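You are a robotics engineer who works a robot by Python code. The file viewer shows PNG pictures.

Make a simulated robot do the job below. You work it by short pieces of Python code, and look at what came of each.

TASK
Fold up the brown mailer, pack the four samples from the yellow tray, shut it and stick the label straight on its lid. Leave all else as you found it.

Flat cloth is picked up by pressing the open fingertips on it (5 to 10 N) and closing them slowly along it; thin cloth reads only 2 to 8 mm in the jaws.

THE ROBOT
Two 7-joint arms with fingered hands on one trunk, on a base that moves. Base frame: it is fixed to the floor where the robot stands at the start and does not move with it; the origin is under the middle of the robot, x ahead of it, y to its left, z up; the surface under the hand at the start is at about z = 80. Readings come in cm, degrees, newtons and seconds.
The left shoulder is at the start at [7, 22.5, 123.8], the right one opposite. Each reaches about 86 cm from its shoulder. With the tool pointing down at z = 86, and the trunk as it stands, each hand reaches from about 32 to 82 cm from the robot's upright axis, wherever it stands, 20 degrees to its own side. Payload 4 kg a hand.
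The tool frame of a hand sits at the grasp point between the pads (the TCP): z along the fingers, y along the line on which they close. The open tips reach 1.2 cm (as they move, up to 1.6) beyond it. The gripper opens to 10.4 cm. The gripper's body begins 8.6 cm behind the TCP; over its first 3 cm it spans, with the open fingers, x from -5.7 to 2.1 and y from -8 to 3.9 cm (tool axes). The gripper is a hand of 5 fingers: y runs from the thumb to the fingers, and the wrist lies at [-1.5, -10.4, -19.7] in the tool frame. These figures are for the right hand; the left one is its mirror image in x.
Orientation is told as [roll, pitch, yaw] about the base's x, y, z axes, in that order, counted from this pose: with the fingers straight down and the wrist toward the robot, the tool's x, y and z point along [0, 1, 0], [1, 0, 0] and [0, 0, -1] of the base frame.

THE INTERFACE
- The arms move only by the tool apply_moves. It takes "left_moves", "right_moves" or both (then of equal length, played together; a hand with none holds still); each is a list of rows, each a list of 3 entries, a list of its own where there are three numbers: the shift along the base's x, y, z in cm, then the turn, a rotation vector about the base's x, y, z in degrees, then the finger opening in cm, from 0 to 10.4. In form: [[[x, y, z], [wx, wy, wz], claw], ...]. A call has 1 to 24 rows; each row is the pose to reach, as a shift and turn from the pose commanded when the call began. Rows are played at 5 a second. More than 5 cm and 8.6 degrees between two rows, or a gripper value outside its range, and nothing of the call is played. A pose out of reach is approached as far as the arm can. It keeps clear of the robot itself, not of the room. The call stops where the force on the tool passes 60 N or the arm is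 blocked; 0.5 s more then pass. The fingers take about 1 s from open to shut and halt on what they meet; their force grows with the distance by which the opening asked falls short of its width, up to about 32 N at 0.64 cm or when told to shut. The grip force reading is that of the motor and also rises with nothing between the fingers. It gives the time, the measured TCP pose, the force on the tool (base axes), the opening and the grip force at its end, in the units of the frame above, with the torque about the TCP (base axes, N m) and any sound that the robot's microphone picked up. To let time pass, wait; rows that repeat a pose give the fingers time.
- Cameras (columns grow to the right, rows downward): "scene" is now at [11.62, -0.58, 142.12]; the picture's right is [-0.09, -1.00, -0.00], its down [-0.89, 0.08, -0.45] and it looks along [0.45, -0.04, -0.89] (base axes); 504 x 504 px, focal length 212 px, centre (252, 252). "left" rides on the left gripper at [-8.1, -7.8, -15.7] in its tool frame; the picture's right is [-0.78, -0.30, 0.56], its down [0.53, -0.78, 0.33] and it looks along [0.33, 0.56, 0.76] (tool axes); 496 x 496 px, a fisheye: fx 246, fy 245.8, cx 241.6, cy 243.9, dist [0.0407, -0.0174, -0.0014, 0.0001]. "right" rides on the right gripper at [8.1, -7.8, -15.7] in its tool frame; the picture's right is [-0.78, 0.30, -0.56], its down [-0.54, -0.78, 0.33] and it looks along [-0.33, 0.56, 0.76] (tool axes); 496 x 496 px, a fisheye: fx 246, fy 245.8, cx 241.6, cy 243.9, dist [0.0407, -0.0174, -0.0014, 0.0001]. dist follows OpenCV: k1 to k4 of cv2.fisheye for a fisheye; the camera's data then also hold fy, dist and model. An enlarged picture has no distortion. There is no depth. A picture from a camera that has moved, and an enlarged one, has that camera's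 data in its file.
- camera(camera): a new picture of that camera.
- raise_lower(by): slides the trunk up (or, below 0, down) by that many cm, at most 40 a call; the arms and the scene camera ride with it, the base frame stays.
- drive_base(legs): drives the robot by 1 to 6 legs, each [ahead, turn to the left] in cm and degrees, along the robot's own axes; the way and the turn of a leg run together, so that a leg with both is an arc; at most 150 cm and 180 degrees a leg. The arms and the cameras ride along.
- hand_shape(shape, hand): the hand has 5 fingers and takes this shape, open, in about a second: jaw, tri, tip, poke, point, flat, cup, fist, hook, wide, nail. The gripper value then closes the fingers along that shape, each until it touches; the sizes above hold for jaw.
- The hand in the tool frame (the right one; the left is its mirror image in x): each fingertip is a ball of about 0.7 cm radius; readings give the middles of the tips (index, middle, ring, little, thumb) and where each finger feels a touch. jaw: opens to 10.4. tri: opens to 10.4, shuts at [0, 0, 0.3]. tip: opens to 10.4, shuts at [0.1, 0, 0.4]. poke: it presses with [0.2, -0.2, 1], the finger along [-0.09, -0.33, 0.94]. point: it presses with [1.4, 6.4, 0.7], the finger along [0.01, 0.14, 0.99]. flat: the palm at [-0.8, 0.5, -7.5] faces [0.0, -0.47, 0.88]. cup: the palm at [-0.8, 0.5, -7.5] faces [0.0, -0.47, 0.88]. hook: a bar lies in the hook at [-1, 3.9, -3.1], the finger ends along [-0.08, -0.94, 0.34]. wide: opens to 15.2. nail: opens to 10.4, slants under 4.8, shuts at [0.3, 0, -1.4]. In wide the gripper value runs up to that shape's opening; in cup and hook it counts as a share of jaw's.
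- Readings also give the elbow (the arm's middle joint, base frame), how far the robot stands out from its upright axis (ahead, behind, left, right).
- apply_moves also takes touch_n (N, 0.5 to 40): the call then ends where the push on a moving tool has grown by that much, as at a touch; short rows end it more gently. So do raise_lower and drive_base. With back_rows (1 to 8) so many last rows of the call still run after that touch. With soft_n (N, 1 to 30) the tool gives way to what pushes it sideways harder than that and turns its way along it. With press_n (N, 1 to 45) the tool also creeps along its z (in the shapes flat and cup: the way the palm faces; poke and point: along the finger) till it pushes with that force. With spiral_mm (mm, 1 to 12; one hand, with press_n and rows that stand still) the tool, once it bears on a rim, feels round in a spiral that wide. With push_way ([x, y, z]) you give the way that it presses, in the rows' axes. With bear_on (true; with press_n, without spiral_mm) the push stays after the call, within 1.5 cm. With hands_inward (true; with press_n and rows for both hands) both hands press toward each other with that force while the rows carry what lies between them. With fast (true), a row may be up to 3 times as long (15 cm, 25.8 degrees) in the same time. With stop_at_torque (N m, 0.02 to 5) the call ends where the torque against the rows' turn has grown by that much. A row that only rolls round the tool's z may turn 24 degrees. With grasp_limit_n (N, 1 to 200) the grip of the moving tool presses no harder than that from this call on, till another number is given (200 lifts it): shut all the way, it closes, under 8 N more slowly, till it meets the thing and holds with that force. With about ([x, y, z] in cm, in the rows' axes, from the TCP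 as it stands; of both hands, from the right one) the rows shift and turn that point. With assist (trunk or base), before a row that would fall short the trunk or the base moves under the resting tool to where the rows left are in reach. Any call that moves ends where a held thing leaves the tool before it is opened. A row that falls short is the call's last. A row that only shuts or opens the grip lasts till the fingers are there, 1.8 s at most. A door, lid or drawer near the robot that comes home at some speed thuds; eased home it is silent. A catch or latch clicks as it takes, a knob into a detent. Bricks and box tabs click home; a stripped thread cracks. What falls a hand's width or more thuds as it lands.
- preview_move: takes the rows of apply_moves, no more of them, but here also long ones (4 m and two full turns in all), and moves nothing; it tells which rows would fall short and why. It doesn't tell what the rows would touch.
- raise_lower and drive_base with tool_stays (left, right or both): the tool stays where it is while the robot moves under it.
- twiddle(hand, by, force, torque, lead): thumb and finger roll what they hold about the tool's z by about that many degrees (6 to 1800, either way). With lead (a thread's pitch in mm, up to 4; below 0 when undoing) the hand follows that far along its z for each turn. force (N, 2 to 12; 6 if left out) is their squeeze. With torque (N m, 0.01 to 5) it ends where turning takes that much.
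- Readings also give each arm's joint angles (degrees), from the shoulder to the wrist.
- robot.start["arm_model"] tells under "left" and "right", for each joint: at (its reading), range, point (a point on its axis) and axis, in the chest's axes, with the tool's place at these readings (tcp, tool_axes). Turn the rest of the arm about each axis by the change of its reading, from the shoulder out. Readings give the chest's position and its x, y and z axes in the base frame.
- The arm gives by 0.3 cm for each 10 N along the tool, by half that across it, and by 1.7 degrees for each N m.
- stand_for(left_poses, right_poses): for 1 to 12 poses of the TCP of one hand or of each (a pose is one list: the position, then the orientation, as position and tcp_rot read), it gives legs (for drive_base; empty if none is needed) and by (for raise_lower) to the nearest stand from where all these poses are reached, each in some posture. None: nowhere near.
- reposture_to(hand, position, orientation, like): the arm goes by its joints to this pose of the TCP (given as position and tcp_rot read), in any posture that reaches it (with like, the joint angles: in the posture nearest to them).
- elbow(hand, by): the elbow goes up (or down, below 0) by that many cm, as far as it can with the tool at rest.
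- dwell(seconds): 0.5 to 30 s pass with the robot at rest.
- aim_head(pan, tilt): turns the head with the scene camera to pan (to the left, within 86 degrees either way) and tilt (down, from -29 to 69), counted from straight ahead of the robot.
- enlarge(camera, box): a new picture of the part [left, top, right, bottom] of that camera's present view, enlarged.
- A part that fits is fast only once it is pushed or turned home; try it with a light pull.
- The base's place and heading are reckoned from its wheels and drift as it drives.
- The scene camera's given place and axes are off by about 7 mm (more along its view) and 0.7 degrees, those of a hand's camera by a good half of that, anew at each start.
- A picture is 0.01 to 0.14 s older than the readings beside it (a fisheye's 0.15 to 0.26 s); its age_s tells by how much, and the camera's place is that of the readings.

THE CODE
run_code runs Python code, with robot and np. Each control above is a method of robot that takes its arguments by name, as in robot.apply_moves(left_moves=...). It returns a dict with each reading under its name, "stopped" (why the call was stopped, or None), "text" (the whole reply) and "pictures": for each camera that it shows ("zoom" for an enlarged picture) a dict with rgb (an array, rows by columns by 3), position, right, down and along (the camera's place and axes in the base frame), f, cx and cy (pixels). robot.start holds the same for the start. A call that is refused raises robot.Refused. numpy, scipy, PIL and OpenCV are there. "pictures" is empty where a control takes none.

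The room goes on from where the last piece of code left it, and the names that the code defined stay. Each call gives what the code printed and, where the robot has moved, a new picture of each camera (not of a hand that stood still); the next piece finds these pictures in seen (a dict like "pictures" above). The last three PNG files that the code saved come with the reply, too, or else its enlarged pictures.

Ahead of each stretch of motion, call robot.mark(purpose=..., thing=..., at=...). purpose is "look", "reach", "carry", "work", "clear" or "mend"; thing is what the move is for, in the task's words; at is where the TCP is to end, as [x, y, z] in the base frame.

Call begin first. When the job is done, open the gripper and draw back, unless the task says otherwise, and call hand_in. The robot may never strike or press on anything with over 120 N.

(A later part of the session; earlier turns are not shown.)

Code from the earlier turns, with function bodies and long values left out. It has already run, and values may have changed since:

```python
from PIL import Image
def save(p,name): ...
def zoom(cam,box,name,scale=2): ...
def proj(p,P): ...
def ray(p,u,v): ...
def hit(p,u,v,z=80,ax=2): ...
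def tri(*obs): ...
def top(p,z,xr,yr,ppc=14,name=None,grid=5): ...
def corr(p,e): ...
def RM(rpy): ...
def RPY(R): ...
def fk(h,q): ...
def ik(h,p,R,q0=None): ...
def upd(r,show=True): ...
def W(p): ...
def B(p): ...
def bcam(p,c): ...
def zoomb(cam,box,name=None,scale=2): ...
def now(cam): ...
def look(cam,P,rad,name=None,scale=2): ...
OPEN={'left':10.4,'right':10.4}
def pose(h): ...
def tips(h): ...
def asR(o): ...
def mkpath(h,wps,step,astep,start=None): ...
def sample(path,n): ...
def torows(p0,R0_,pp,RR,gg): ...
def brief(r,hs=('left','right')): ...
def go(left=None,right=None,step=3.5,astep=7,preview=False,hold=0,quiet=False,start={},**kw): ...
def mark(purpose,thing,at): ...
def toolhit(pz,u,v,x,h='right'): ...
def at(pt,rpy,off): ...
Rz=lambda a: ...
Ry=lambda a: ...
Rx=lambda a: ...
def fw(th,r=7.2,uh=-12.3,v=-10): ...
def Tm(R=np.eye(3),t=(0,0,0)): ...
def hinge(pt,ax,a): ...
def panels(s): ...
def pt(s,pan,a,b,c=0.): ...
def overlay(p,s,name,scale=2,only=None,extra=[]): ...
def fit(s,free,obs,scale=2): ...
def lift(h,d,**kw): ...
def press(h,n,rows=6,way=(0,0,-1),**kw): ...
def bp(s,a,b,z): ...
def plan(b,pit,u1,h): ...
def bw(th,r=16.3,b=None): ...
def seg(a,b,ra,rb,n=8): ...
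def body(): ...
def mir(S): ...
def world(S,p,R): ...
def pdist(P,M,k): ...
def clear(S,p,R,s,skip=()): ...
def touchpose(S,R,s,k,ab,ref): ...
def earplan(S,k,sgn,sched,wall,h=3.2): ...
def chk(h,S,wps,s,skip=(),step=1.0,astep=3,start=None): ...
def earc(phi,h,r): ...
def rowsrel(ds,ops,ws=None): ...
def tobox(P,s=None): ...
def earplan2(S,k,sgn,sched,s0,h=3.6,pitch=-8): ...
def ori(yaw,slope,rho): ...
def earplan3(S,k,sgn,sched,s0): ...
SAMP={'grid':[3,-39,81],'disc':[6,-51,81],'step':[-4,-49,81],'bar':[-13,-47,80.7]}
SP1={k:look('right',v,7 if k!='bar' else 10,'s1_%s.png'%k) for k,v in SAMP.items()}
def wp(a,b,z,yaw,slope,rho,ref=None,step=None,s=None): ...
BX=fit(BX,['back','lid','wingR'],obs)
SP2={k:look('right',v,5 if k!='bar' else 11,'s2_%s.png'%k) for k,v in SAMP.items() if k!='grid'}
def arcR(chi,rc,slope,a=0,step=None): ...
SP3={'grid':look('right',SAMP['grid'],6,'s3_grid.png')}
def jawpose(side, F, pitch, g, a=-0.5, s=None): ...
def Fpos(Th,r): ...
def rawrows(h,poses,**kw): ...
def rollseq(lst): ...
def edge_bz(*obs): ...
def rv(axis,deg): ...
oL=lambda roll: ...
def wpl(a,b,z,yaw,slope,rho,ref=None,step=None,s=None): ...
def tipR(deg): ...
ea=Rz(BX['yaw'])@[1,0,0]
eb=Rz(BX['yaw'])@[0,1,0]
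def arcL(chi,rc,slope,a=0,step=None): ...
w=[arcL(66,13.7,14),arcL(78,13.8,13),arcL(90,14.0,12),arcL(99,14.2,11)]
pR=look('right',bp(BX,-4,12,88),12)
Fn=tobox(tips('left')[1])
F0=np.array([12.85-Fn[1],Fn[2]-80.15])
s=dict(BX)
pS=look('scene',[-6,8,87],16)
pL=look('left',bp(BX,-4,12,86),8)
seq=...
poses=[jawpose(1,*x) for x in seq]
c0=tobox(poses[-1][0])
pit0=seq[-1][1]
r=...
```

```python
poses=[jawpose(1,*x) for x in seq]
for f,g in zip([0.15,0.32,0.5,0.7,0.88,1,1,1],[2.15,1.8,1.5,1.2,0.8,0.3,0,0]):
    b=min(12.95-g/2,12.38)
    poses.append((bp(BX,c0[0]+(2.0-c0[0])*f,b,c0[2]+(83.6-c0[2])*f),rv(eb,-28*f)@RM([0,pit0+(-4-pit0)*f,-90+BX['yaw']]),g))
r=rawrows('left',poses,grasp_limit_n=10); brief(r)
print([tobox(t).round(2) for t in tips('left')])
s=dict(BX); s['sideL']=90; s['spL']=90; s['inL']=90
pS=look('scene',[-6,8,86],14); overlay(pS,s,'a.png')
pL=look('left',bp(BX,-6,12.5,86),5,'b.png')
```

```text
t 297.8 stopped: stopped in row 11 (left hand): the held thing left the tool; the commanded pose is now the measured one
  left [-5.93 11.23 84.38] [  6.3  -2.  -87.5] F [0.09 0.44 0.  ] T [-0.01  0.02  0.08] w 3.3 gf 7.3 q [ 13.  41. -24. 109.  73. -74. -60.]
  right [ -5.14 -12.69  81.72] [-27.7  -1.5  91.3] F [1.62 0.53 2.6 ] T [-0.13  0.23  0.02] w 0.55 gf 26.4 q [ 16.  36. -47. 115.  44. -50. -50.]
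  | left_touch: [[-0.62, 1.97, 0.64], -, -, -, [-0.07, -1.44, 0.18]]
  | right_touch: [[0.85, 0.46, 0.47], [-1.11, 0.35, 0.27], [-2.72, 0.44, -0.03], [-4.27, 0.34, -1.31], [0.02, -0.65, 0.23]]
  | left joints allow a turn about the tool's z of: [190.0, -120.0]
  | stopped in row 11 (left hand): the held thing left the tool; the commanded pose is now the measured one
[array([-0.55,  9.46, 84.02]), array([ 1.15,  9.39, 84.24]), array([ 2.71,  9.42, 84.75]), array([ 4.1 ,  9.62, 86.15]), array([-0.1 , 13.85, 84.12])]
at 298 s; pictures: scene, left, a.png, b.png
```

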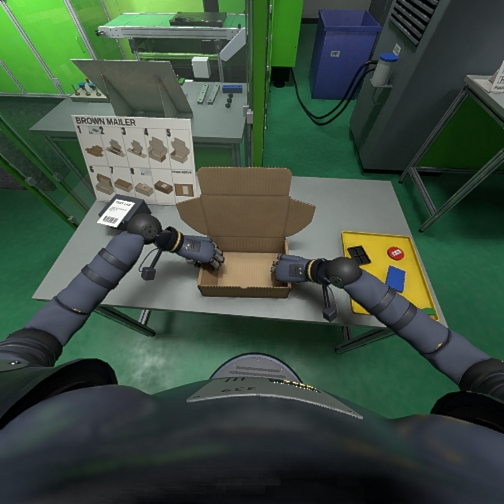

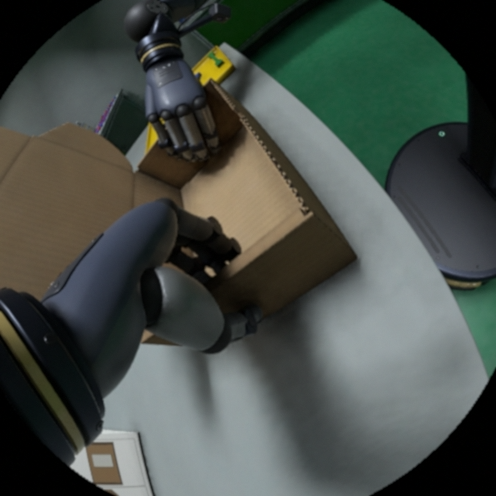

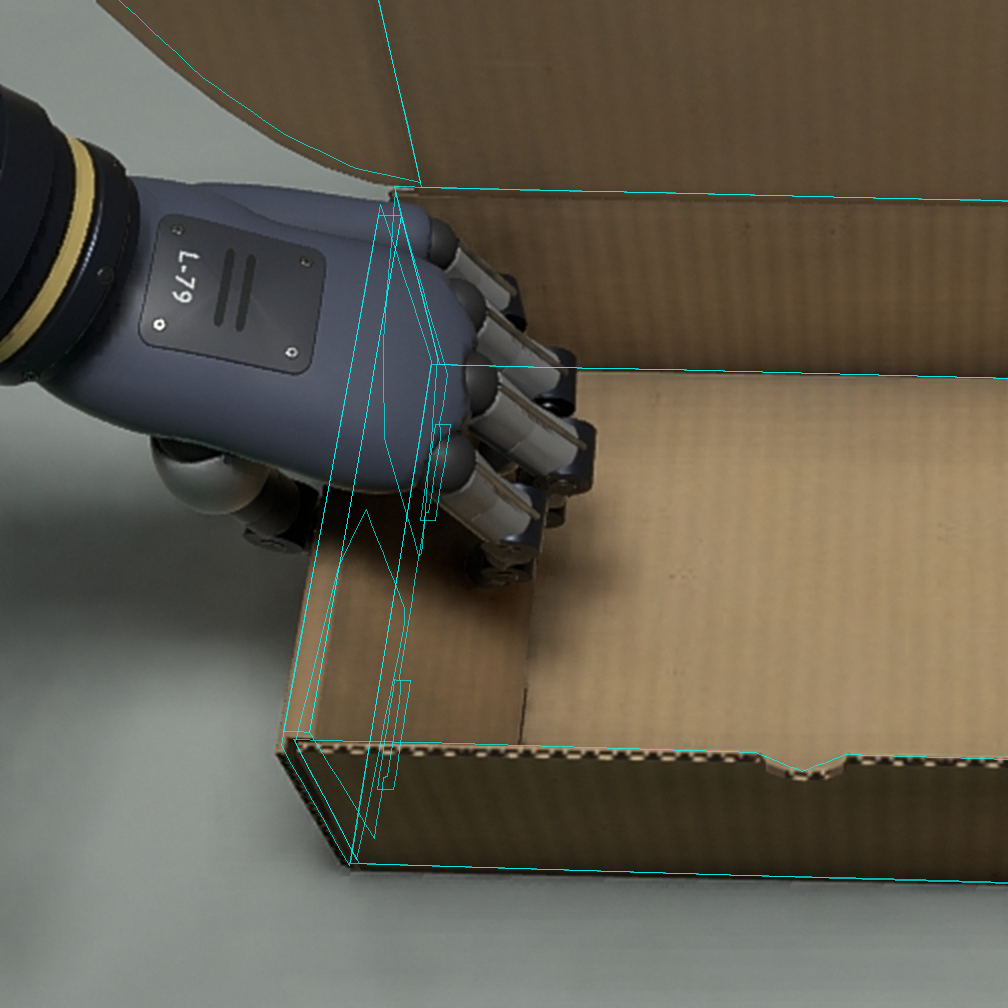

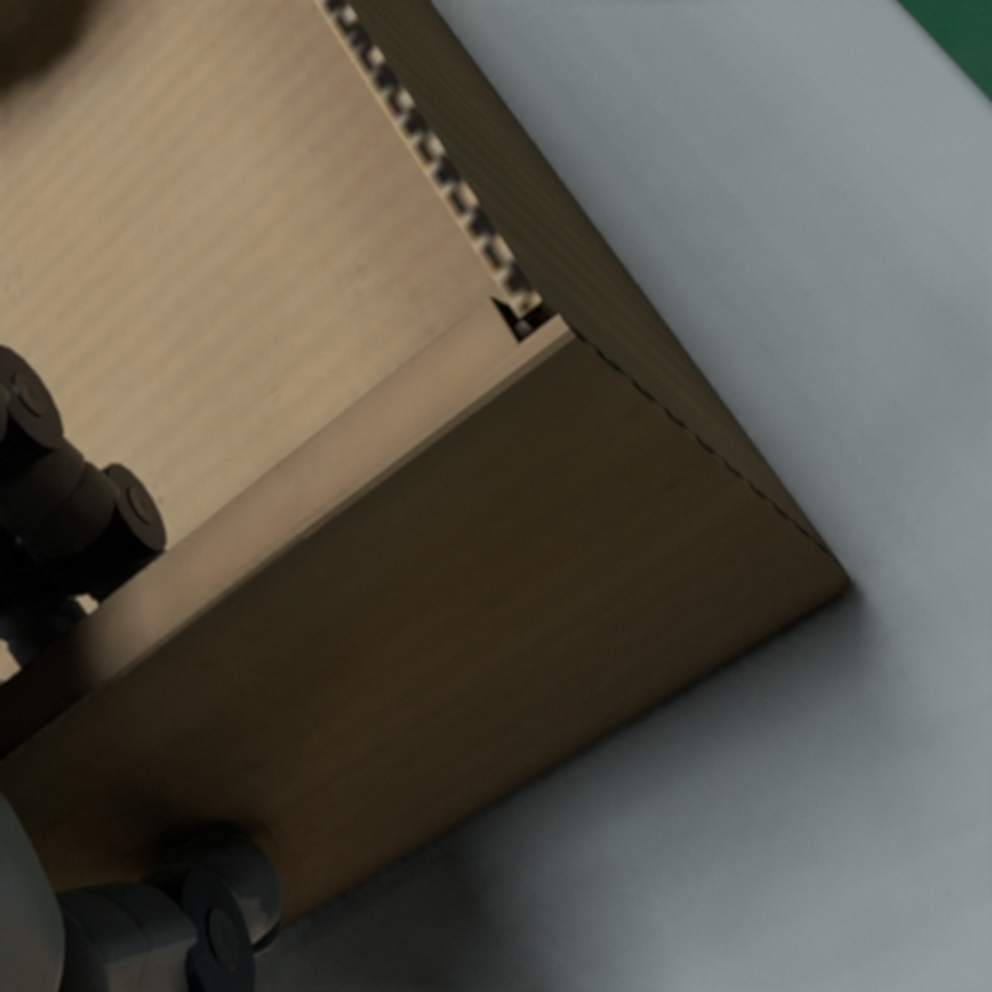

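```python
pl,Rl=pose('left'); c0=tobox(pl); print(c0)
poses=[]
for f,g in zip([0.15,0.33,0.52,0.72,0.9,1,1,1],[2.3,1.8,1.4,1.0,0.5,0,0,0]):
    b=min(max(12.95-g/2,c0[1]),12.38)
    poses.append((bp(BX,c0[0]+(2.0-c0[0])*f,b,c0[2]+(83.6-c0[2])*f),rv(eb,-6.3-21.7*f)@RM([0,-2-2*f,-90+BX['yaw']]),g))
r=rawrows('left',poses,grasp_limit_n=20); brief(r)
print([tobox(t).round(2) for t in tips('left')])
pS=look('scene',[-6,8,86],14); overlay(pS,s,'a.png')
pL=look('left',bp(BX,-6,12.5,86),5,'b.png')
```

```text
[ 0.03 11.84 84.38]
t 300.6 stopped: None
  left [-4.33 11.61 84.06] [ 27.7  -3.6 -89.7] F [-5.93 -2.2  10.6 ] T [-0.07  0.19 -0.12] w 1.92 gf 20.1 q [  1.  44. -20. 115.  67. -55. -74.]
  right [ -5.22 -12.98  81.61] [-27.4  -0.8  90.5] F [3.07 0.92 2.9 ] T [-0.63  0.54 -0.37] w 0.63 gf 25.9 q [ 16.  36. -47. 114.  42. -52. -49.]
  | left_mean force: [-7.29, -0.75, 10.68]
  | left_touch: [[-0.62, 1.36, 0.44], [1.12, 1.17, 0.51], [2.81, 1.12, 0.19], -, [-0.05, -0.79, 0.16]]
  | right_mean force: [2.53, 0.06, 3.62]
  | right_touch: [[0.22, 0.26, 0.18], [-0.94, 0.2, 0.19], [-2.76, 0.2, -0.03], -, [-0.18, -0.65, 0.32]]
  | left joints allow a turn about the tool's z of: [220.0, -80.0]
[array([ 1.24, 10.49, 83.54]), array([ 2.68, 10.38, 84.35]), array([ 4.08, 10.61, 85.34]), array([ 4.86, 10.8 , 87.15]), array([ 1.79, 13.36, 83.82])]
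at 301 s; pictures: scene, left, a.png, b.png
```

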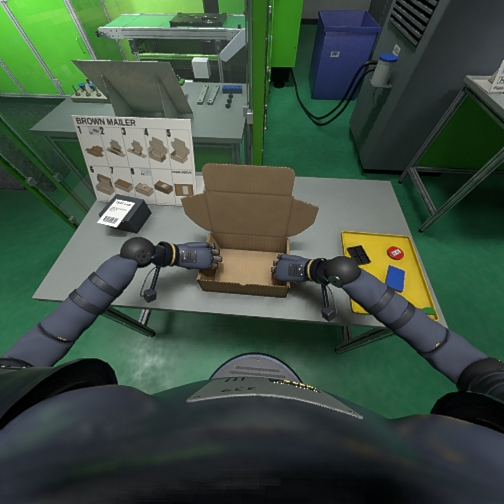

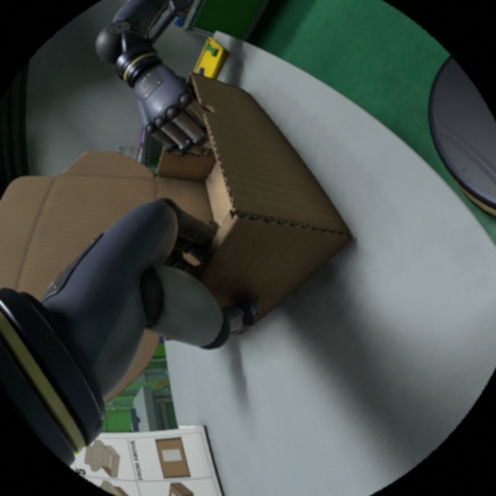

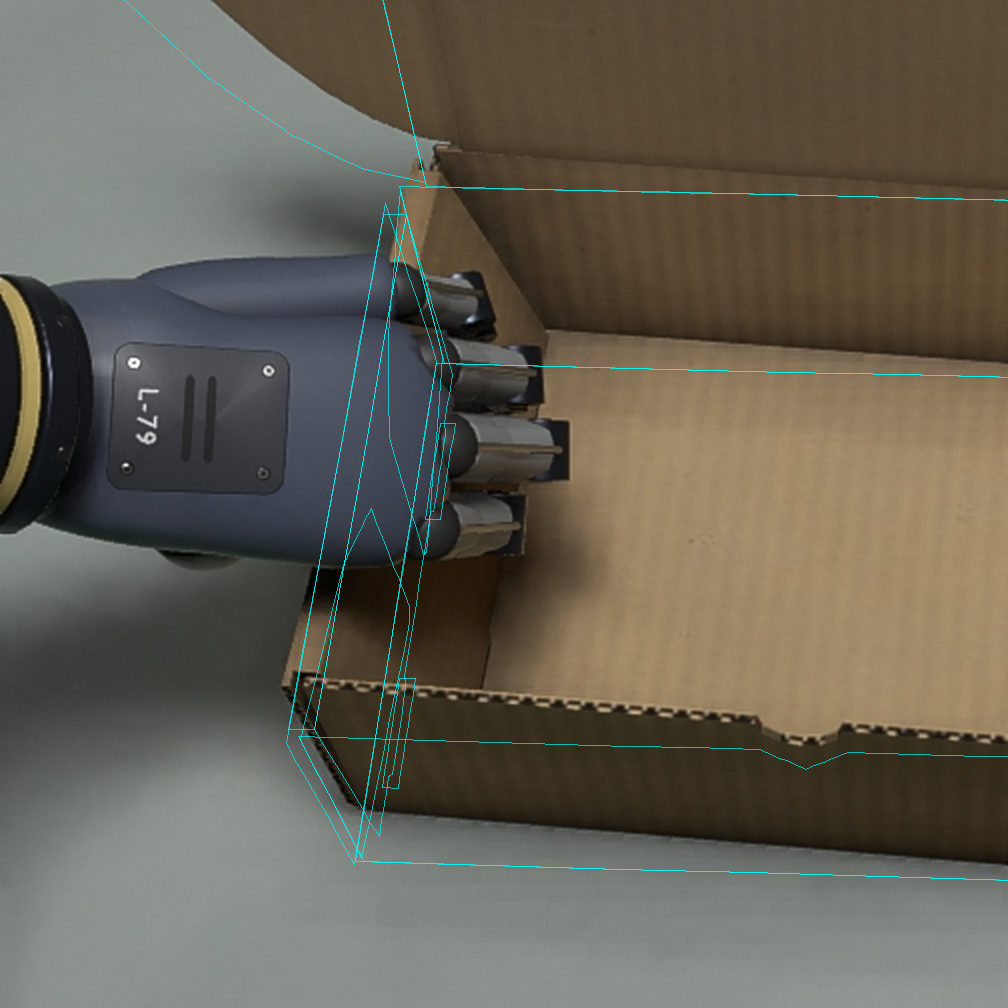

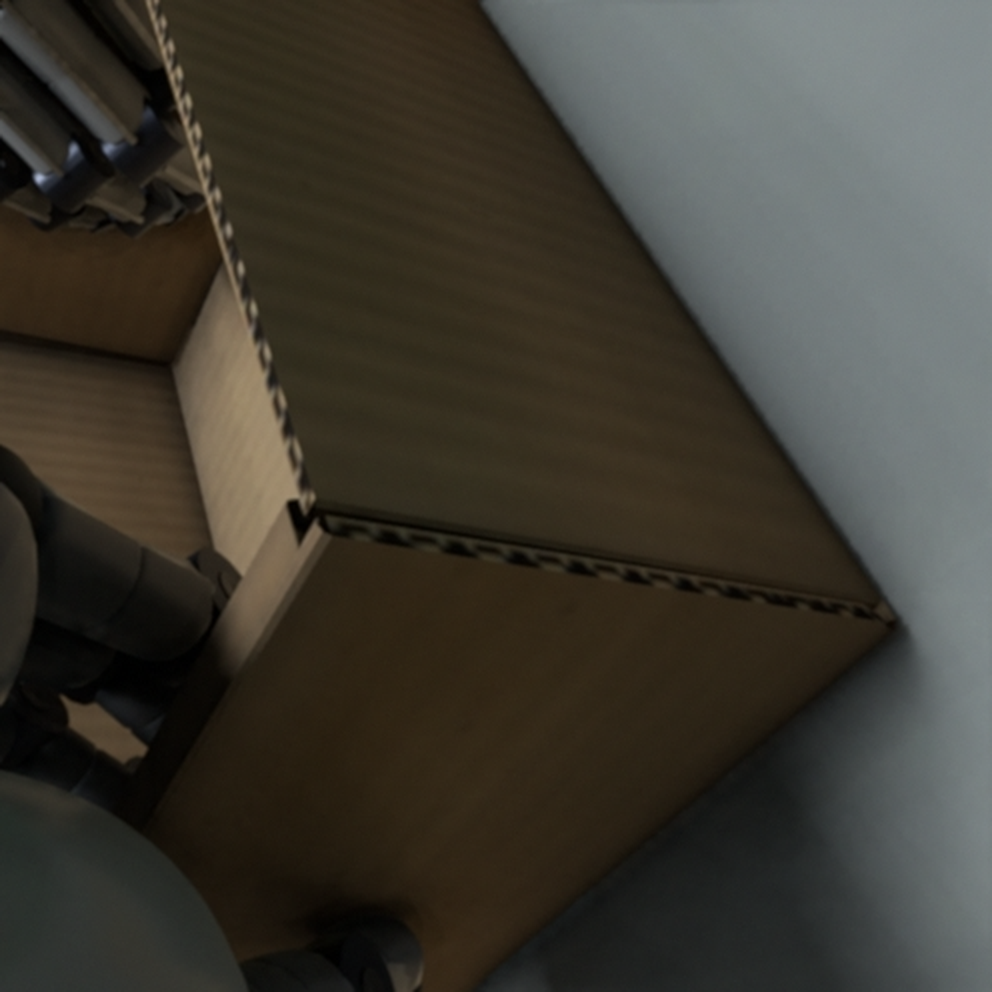

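```python
pl,Rl=pose('left')
poses=[(pl+[0,0,z]-a*ea+b*eb,Rl,0) for z,a,b in [(0.3,0.15,0.05),(0.6,0.3,0.15),(0.75,0.4,0.25),(0.8,0.4,0.3),(0.8,0.4,0.3),(0.8,0.4,0.3)]]
r=rawrows('left',poses,grasp_limit_n=26); brief(r)
print([tobox(t).round(2) for t in tips('left')])
pS=look('scene',[-6,8,86],14); overlay(pS,s,'a.png')
pL=look('left',bp(BX,-6,12.5,86),5,'b.png')
```

```text
t 301.9 stopped: None
  left [-4.43 12.12 84.45] [ 28.   -3.3 -89.4] F [-1.07  1.68  0.6 ] T [ 0.18  0.09 -0.14] w 1.29 gf 25.7 q [ -0.  44. -19. 116.  67. -55. -74.]
  right [ -5.2  -12.95  81.61] [-27.4  -0.9  90.8] F [-0.   -1.55  4.8 ] T [-0.43  0.49 -0.25] w 0.63 gf 25.7 q [ 16.  36. -47. 115.  43. -51. -50.]
  | left_mean force: [-1.37, 2.08, 0.58]
  | left_touch: [[-0.51, 0.63, 0.22], [1.12, 0.69, 0.19], [2.72, 0.85, -0.03], [4.27, 0.93, -1.14], [0.08, -0.34, 0.13]]
  | right_mean force: [-0.07, -1.64, 4.27]
  | right_touch: [[0.25, 0.24, 0.22], [-0.96, 0.29, 0.23], [-2.71, 0.16, 0.0], -, [-0.07, -0.7, 0.17]]
  | left joints allow a turn about the tool's z of: [220.0, -80.0]
[array([ 1.2 , 11.51, 84.15]), array([ 2.61, 11.49, 84.91]), array([ 3.88, 11.35, 85.9 ]), array([ 4.78, 11.32, 87.55]), array([ 1.57, 13.44, 84.27])]
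at 302 s; pictures: scene, left, a.png, b.png
```

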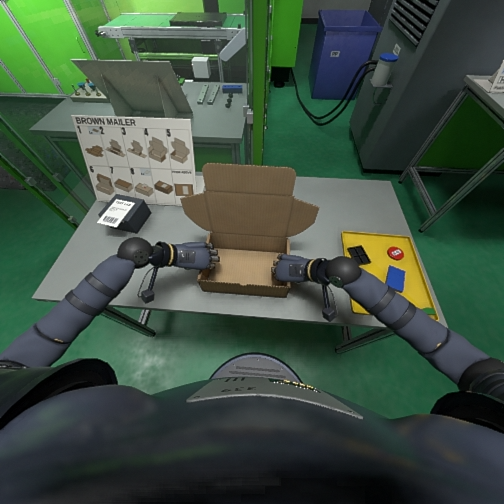

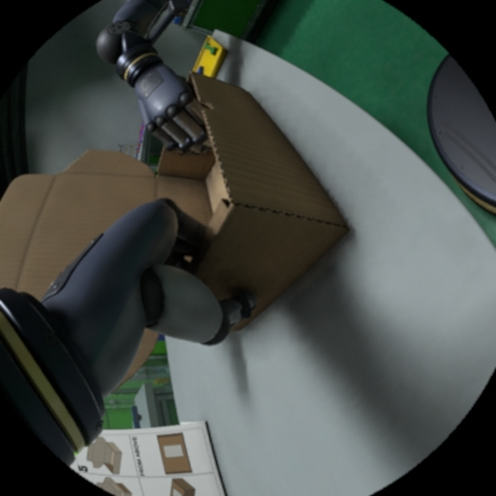

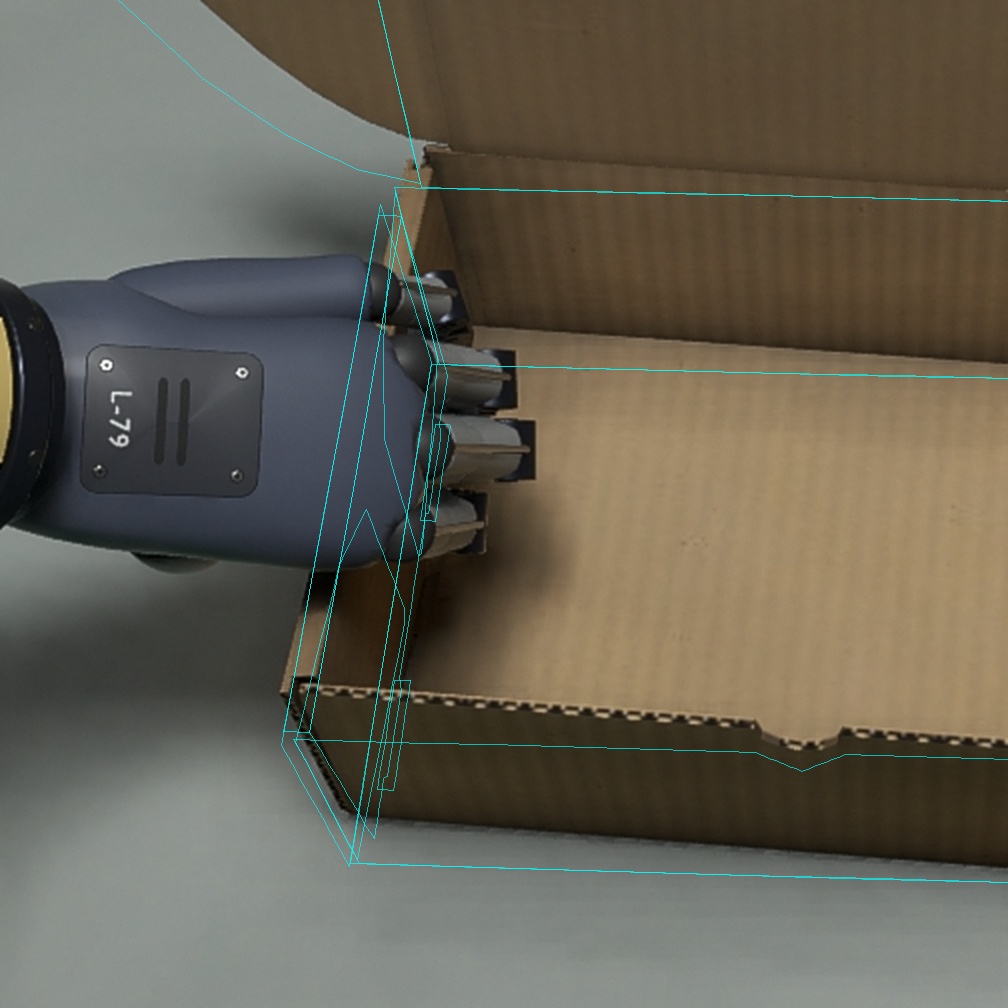

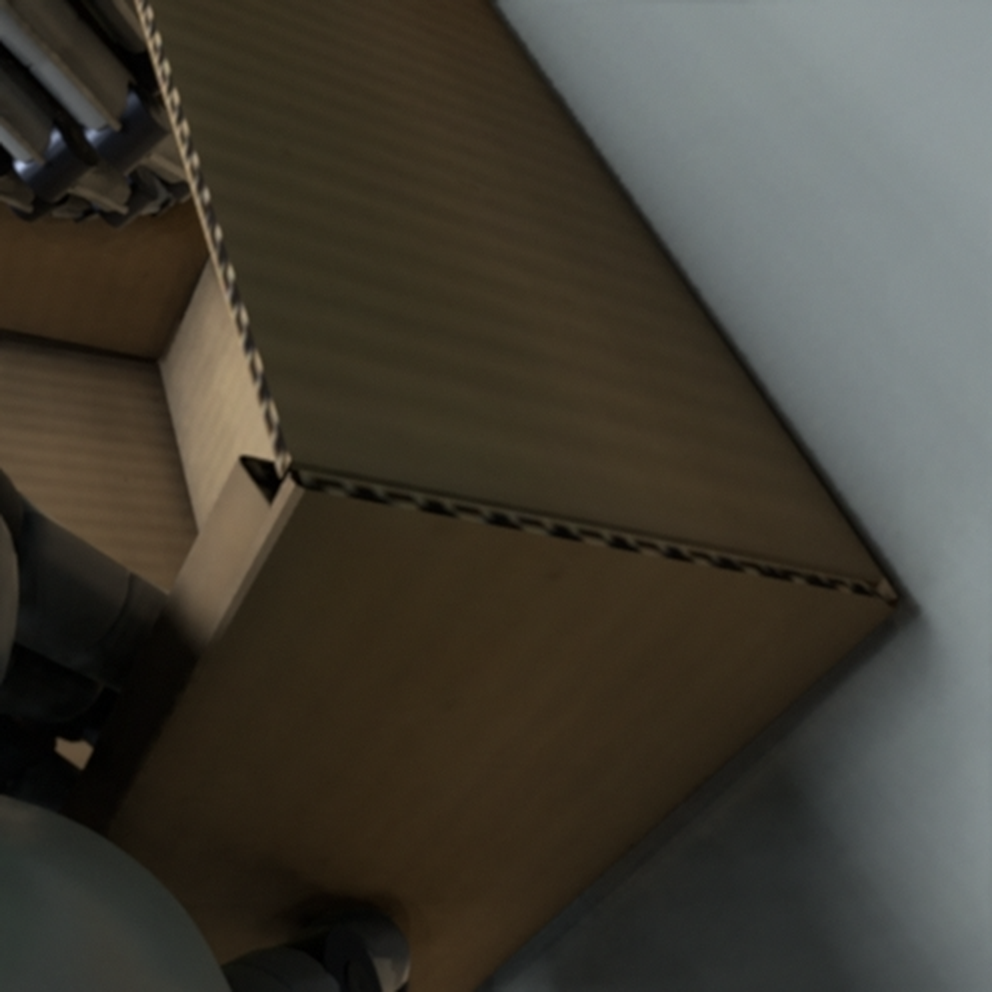

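```python
mark('work','left inner wall of the mailer',pose('left')[0]-[0,0,2.2])
r=robot.apply_moves(left_moves=[[[0,0,0],[0,0,0],0]]*12,press_n=40,push_way=[0,0,-1],grasp_limit_n=10); upd(r,False); brief(r)
print([tobox(t).round(2) for t in tips('left')])
pS=look('scene',[-5,0,88],24,'a.png')
pL=look('left',bp(BX,-6,12.5,86),5,'b.png')
```

```text
t 304.5 stopped: None
  left [-4.31 11.87 81.67] [ 27.5  -3.8 -88.5] F [-2.82  2.04 38.4 ] T [0.15 1.19 0.11] w 1.41 gf 10.4 q [ -0.  42. -21. 112.  67. -52. -77.]
  right [ -5.23 -12.99  81.73] [-27.8  -1.3  90.8] F [ 2.74 -0.2   4.3 ] T [-0.35  0.49 -0.3 ] w 0.45 gf 25.8 q [ 16.  36. -47. 114.  43. -51. -50.]
  | left_mean force: [-1.3, 2.25, 21.9]
  | left_touch: [[-0.66, 0.73, 0.64], -, [2.69, 0.67, -0.05], [4.31, 0.82, -1.22], [0.12, -0.51, 0.18]]
  | right_mean force: [2.71, -0.6, 4.5]
  | right_touch: [[0.83, 0.26, 0.41], [-1.12, 0.23, 0.31], [-2.78, 0.22, -0.12], -, [-0.01, -0.67, 0.26]]
  | left joints allow a turn about the tool's z of: [220.0, -80.0]
  | heard: click, click
[array([ 1.23, 11.34, 81.32]), array([ 2.74, 11.26, 82.13]), array([ 4.14, 11.16, 83.01]), array([ 4.9 , 11.23, 84.76]), array([ 1.91, 13.43, 81.62])]
at 305 s; pictures: scene, left, a.png, b.png
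```

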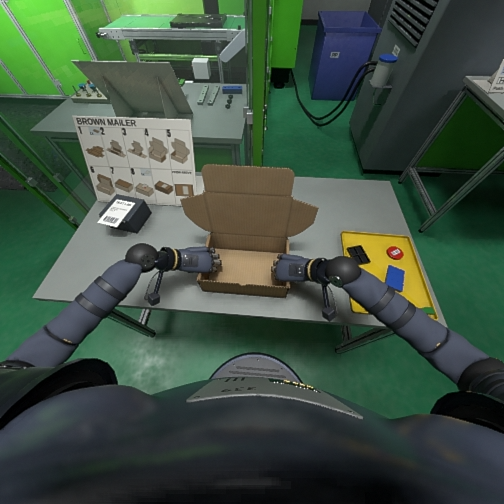

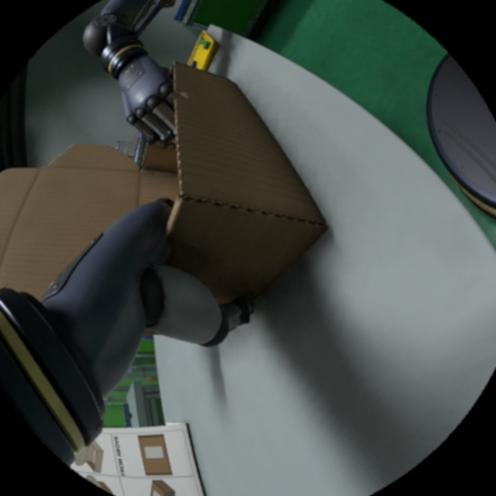

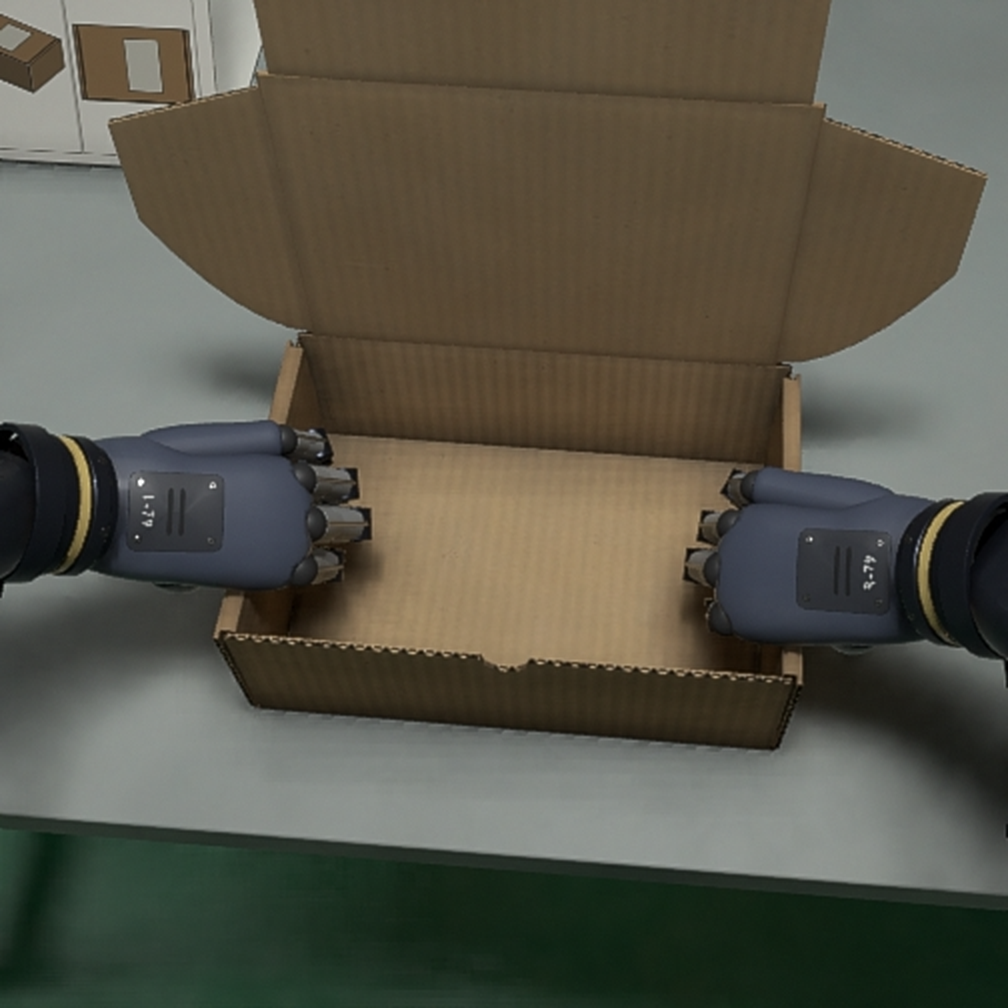

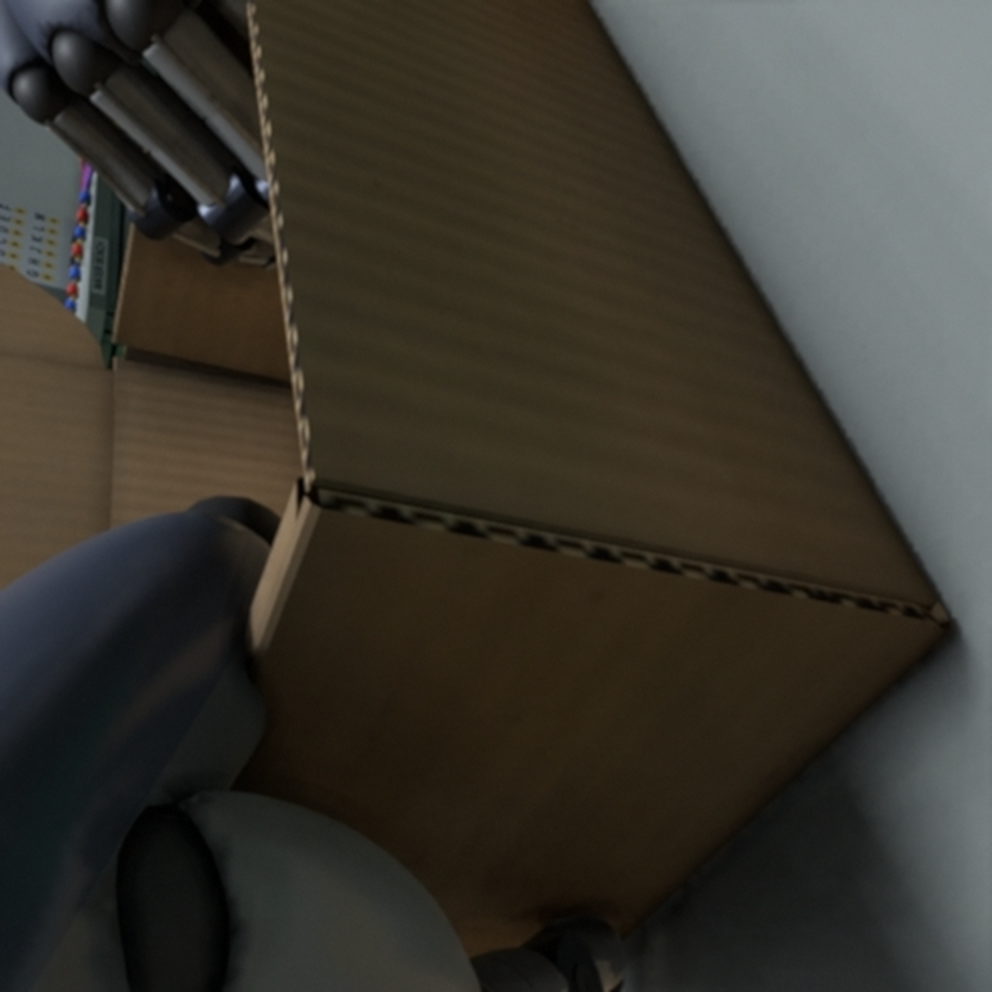

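```python
s=dict(BX); s.update(sideL=90,spL=90,inL=90,spR=90,inR=90,beL=90,feL=90)
obs=[(pS,'floor',-8.2,-12.85,778,747),(pS,'front',-16.5,12.6,226,633),(pS,'front',-16.5,-12.6,793,678),(pS,'back',16.5,-12.6,789,367),(pS,'back',16.5,12.6,299,334),(pS,'lid',32.65,-11.8,826,104),(pS,'lid',32.65,11.8,257,73),(pS,'floor',-8.28,12.85,254,706),(pS,'wingL',29.25,19.1,109,123),(pS,'wingR',29.25,-19.1,986,177)]
s=fit(s,['x','y','yaw','front','back','lid','wingL','wingR'],obs); BX.update(s); ea=Rz(BX['yaw'])@[1,0,0]; eb=Rz(BX['yaw'])@[0,1,0]
print(SAMP); print({k:list(v.keys()) for k,v in dict(SP1=SP1,SP2=SP2,SP3=SP3).items()})
pT=look('scene',[-1,-46,81],20,'a.png')
```

```text
{'x': -4.64, 'y': -0.87, 'yaw': -0.44, 'front': 90.63, 'back': 86.37, 'lid': -1.41, 'wingL': -2.48, 'wingR': -0.97} res cm [0.16 0.02 0.02 0.15 0.03 0.02 0.04 0.14 0.03 0.01]
{'grid': [3, -39, 81], 'disc': [6, -51, 81], 'step': [-4, -49, 81], 'bar': [-13, -47, 80.7]}
{'SP1': ['grid', 'disc', 'step', 'bar'], 'SP2': ['disc', 'step', 'bar'], 'SP3': ['grid']}
at 305 s; pictures: a.png
```

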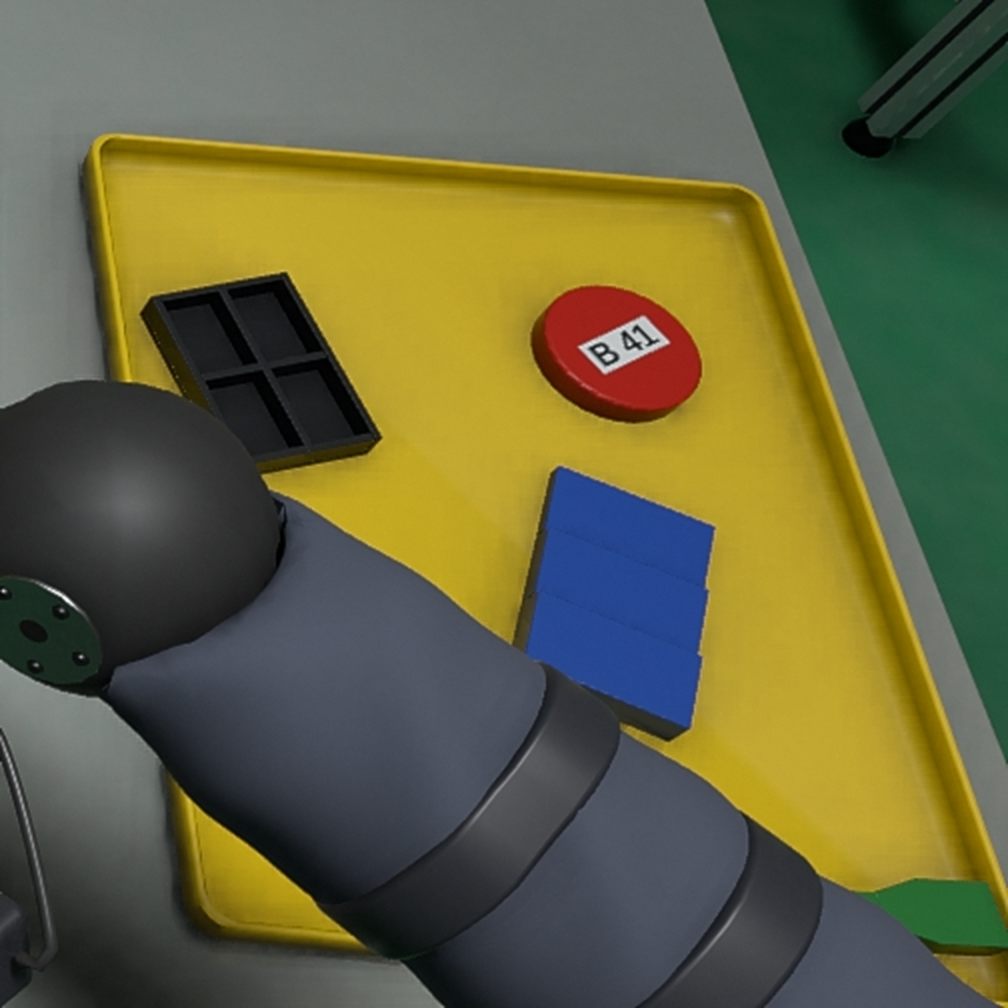

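```python
def sv(p,name,scale=2,gam=1):
    im=Image.fromarray(np.asarray(p['rgb']).astype('uint8')); im=im.resize((im.width*scale,im.height*scale),Image.LANCZOS)
    if gam!=1: im=im.point(lambda v:int(255*(v/255)**gam))
    im.save(name)
SC={k:look('scene',SAMP[k],r_) for k,r_ in dict(grid=6,disc=4.5,step=6.5).items()}
for D in (SP1,SP2,SP3,SC):
    for k,p_ in D.items(): print(k,np.round(p_['position'],1),p_['rgb'].shape)
sv(SC['grid'],'a.png',gam=0.6); sv(SP1['grid'],'b.png',gam=0.6); sv(SP3['grid'],'c.png',gam=0.6)
```

```text
grid [-13.1 -43.1 101.5] (496, 496, 3)
disc [-13.1 -43.1 101.5] (496, 496, 3)
step [-13.1 -43.1 101.5] (496, 496, 3)
bar [-13.1 -43.1 101.5] (496, 496, 3)
disc [-17.6 -50.5  96.4] (496, 496, 3)
step [-17.6 -50.5  96.4] (496, 496, 3)
bar [-17.6 -50.5  96.4] (496, 496, 3)
grid [-16.9 -41.2 100.1] (496, 496, 3)
grid [-36.7  -5.7 143.1] (504, 504, 3)
disc [-36.7  -5.7 143.1] (504, 504, 3)
step [-36.7  -5.7 143.1] (504, 504, 3)
at 305 s; pictures: a.png, b.png, c.png
```

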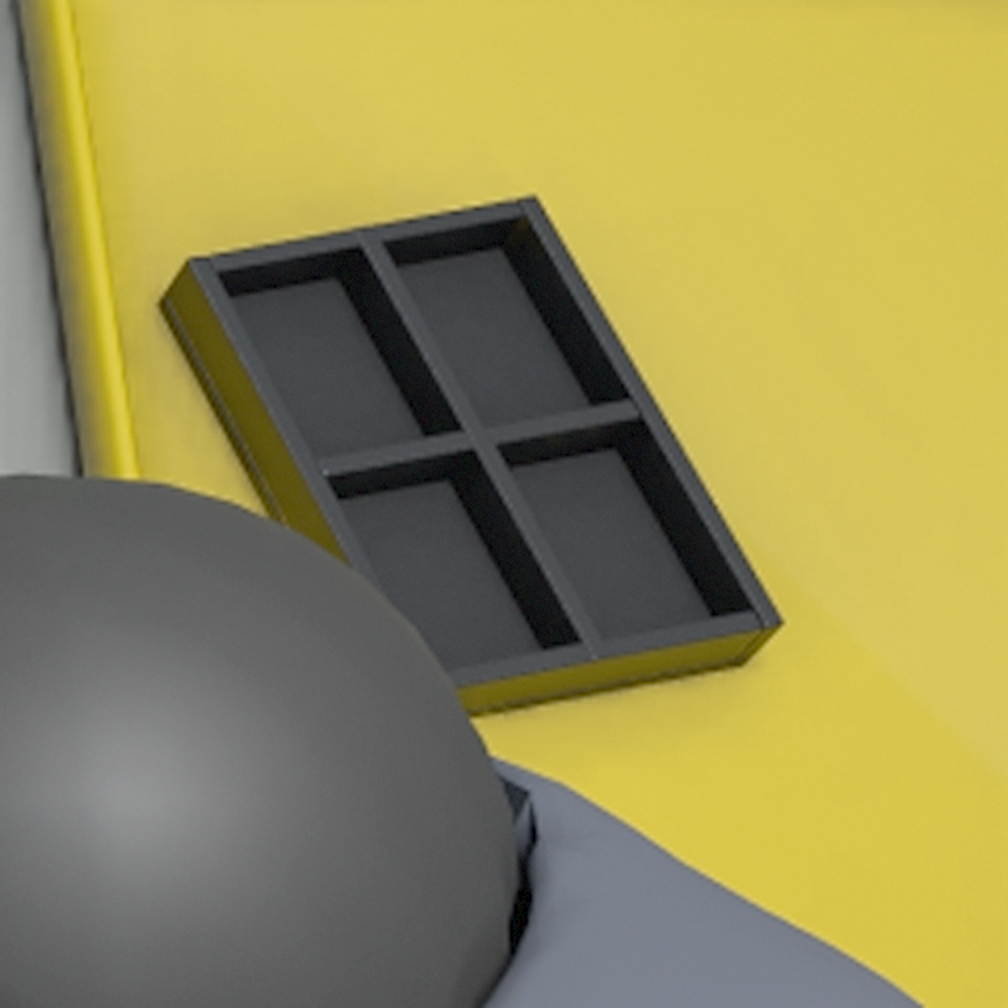

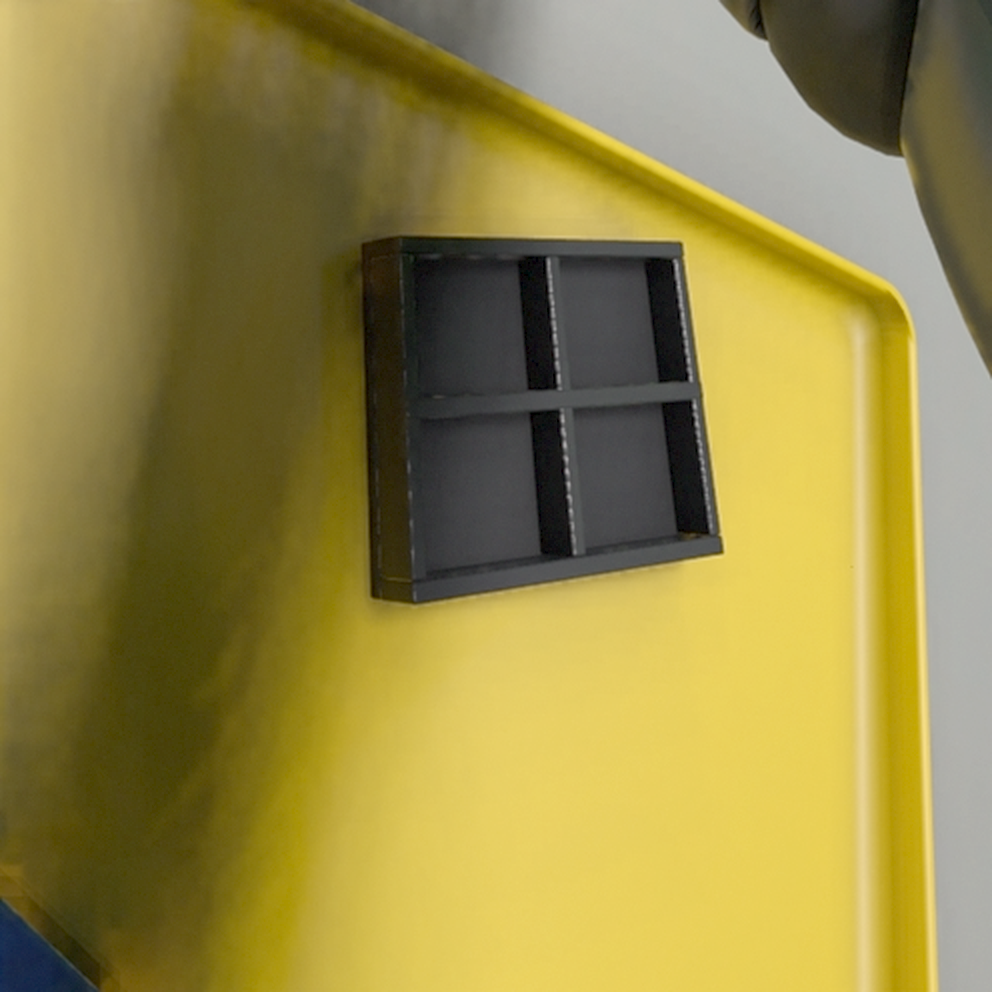

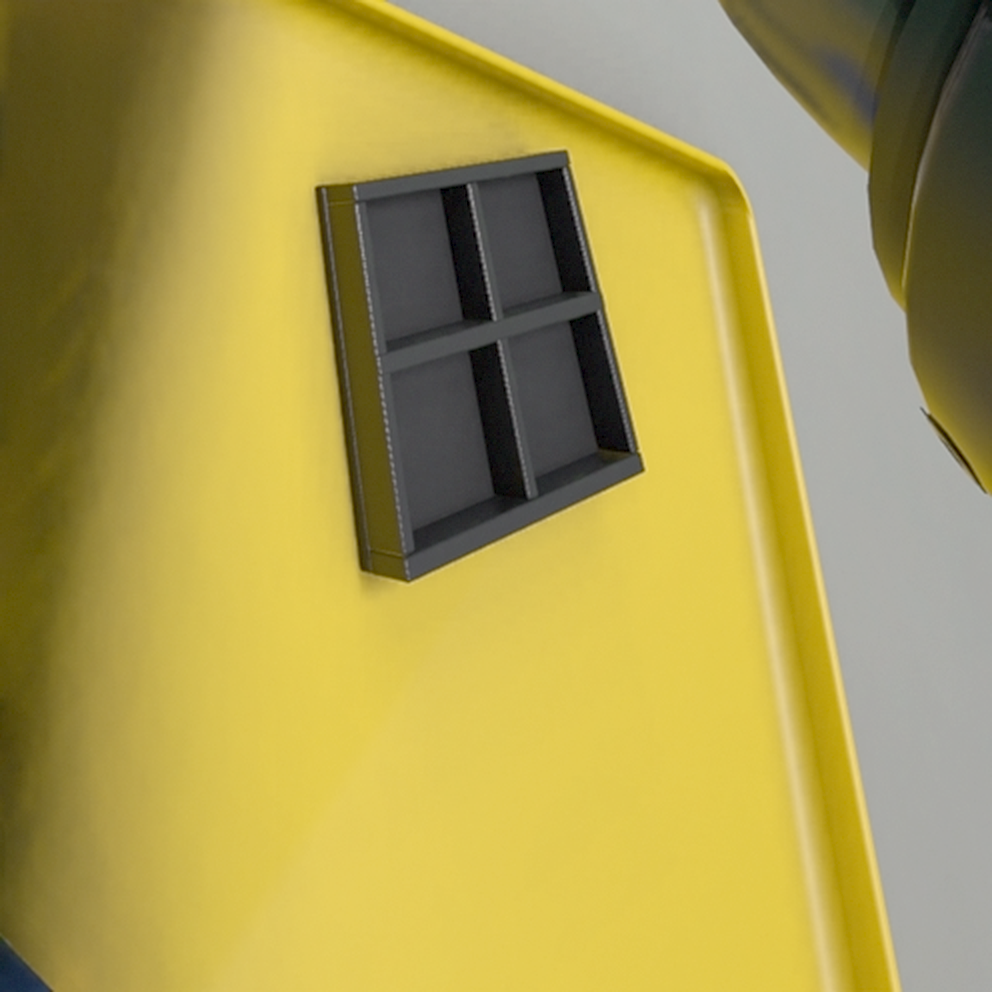

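```python
def T(*o): return tri(*[(p_,u/2,v/2) for p_,u,v in o])
g,h1,h3=SC['grid'],SP1['grid'],SP3['grid']
print('far-left top',T((g,192,258),(h1,682,242),(h3,567,151)))
print('far-right top',T((g,537,197),(h1,723,552),(h3,645,470)))
print('near-right top',T((g,784,623),(h1,414,603),(h3,408,582)))
print('near-right bot',T((g,742,665),(h1,373,596),(h3,362,570)))
print('near-left top',hit(h1,402/2,237/2,81.5),hit(h3,354/2,184/2,81.5))
sv(SC['disc'],'a.png'); sv(SP1['disc'],'b.png'); sv(SP2['disc'],'c.png')
```

```text
far-left top (array([  6.58, -35.11,  81.85]), [0.2, 0.17, 0.05])
far-right top (array([  7.92, -40.  ,  81.91]), [0.2, 0.19, 0.05])
near-right top (array([  1.34, -41.92,  81.85]), [0.23, 0.19, 0.07])
near-right bot (array([  1.38, -41.9 ,  80.7 ]), [0.25, 0.2, 0.08])
near-left top [  0.43 -36.96  81.5 ] [  0.36 -36.89  81.5 ]
at 305 s; pictures: a.png, b.png, c.png
```

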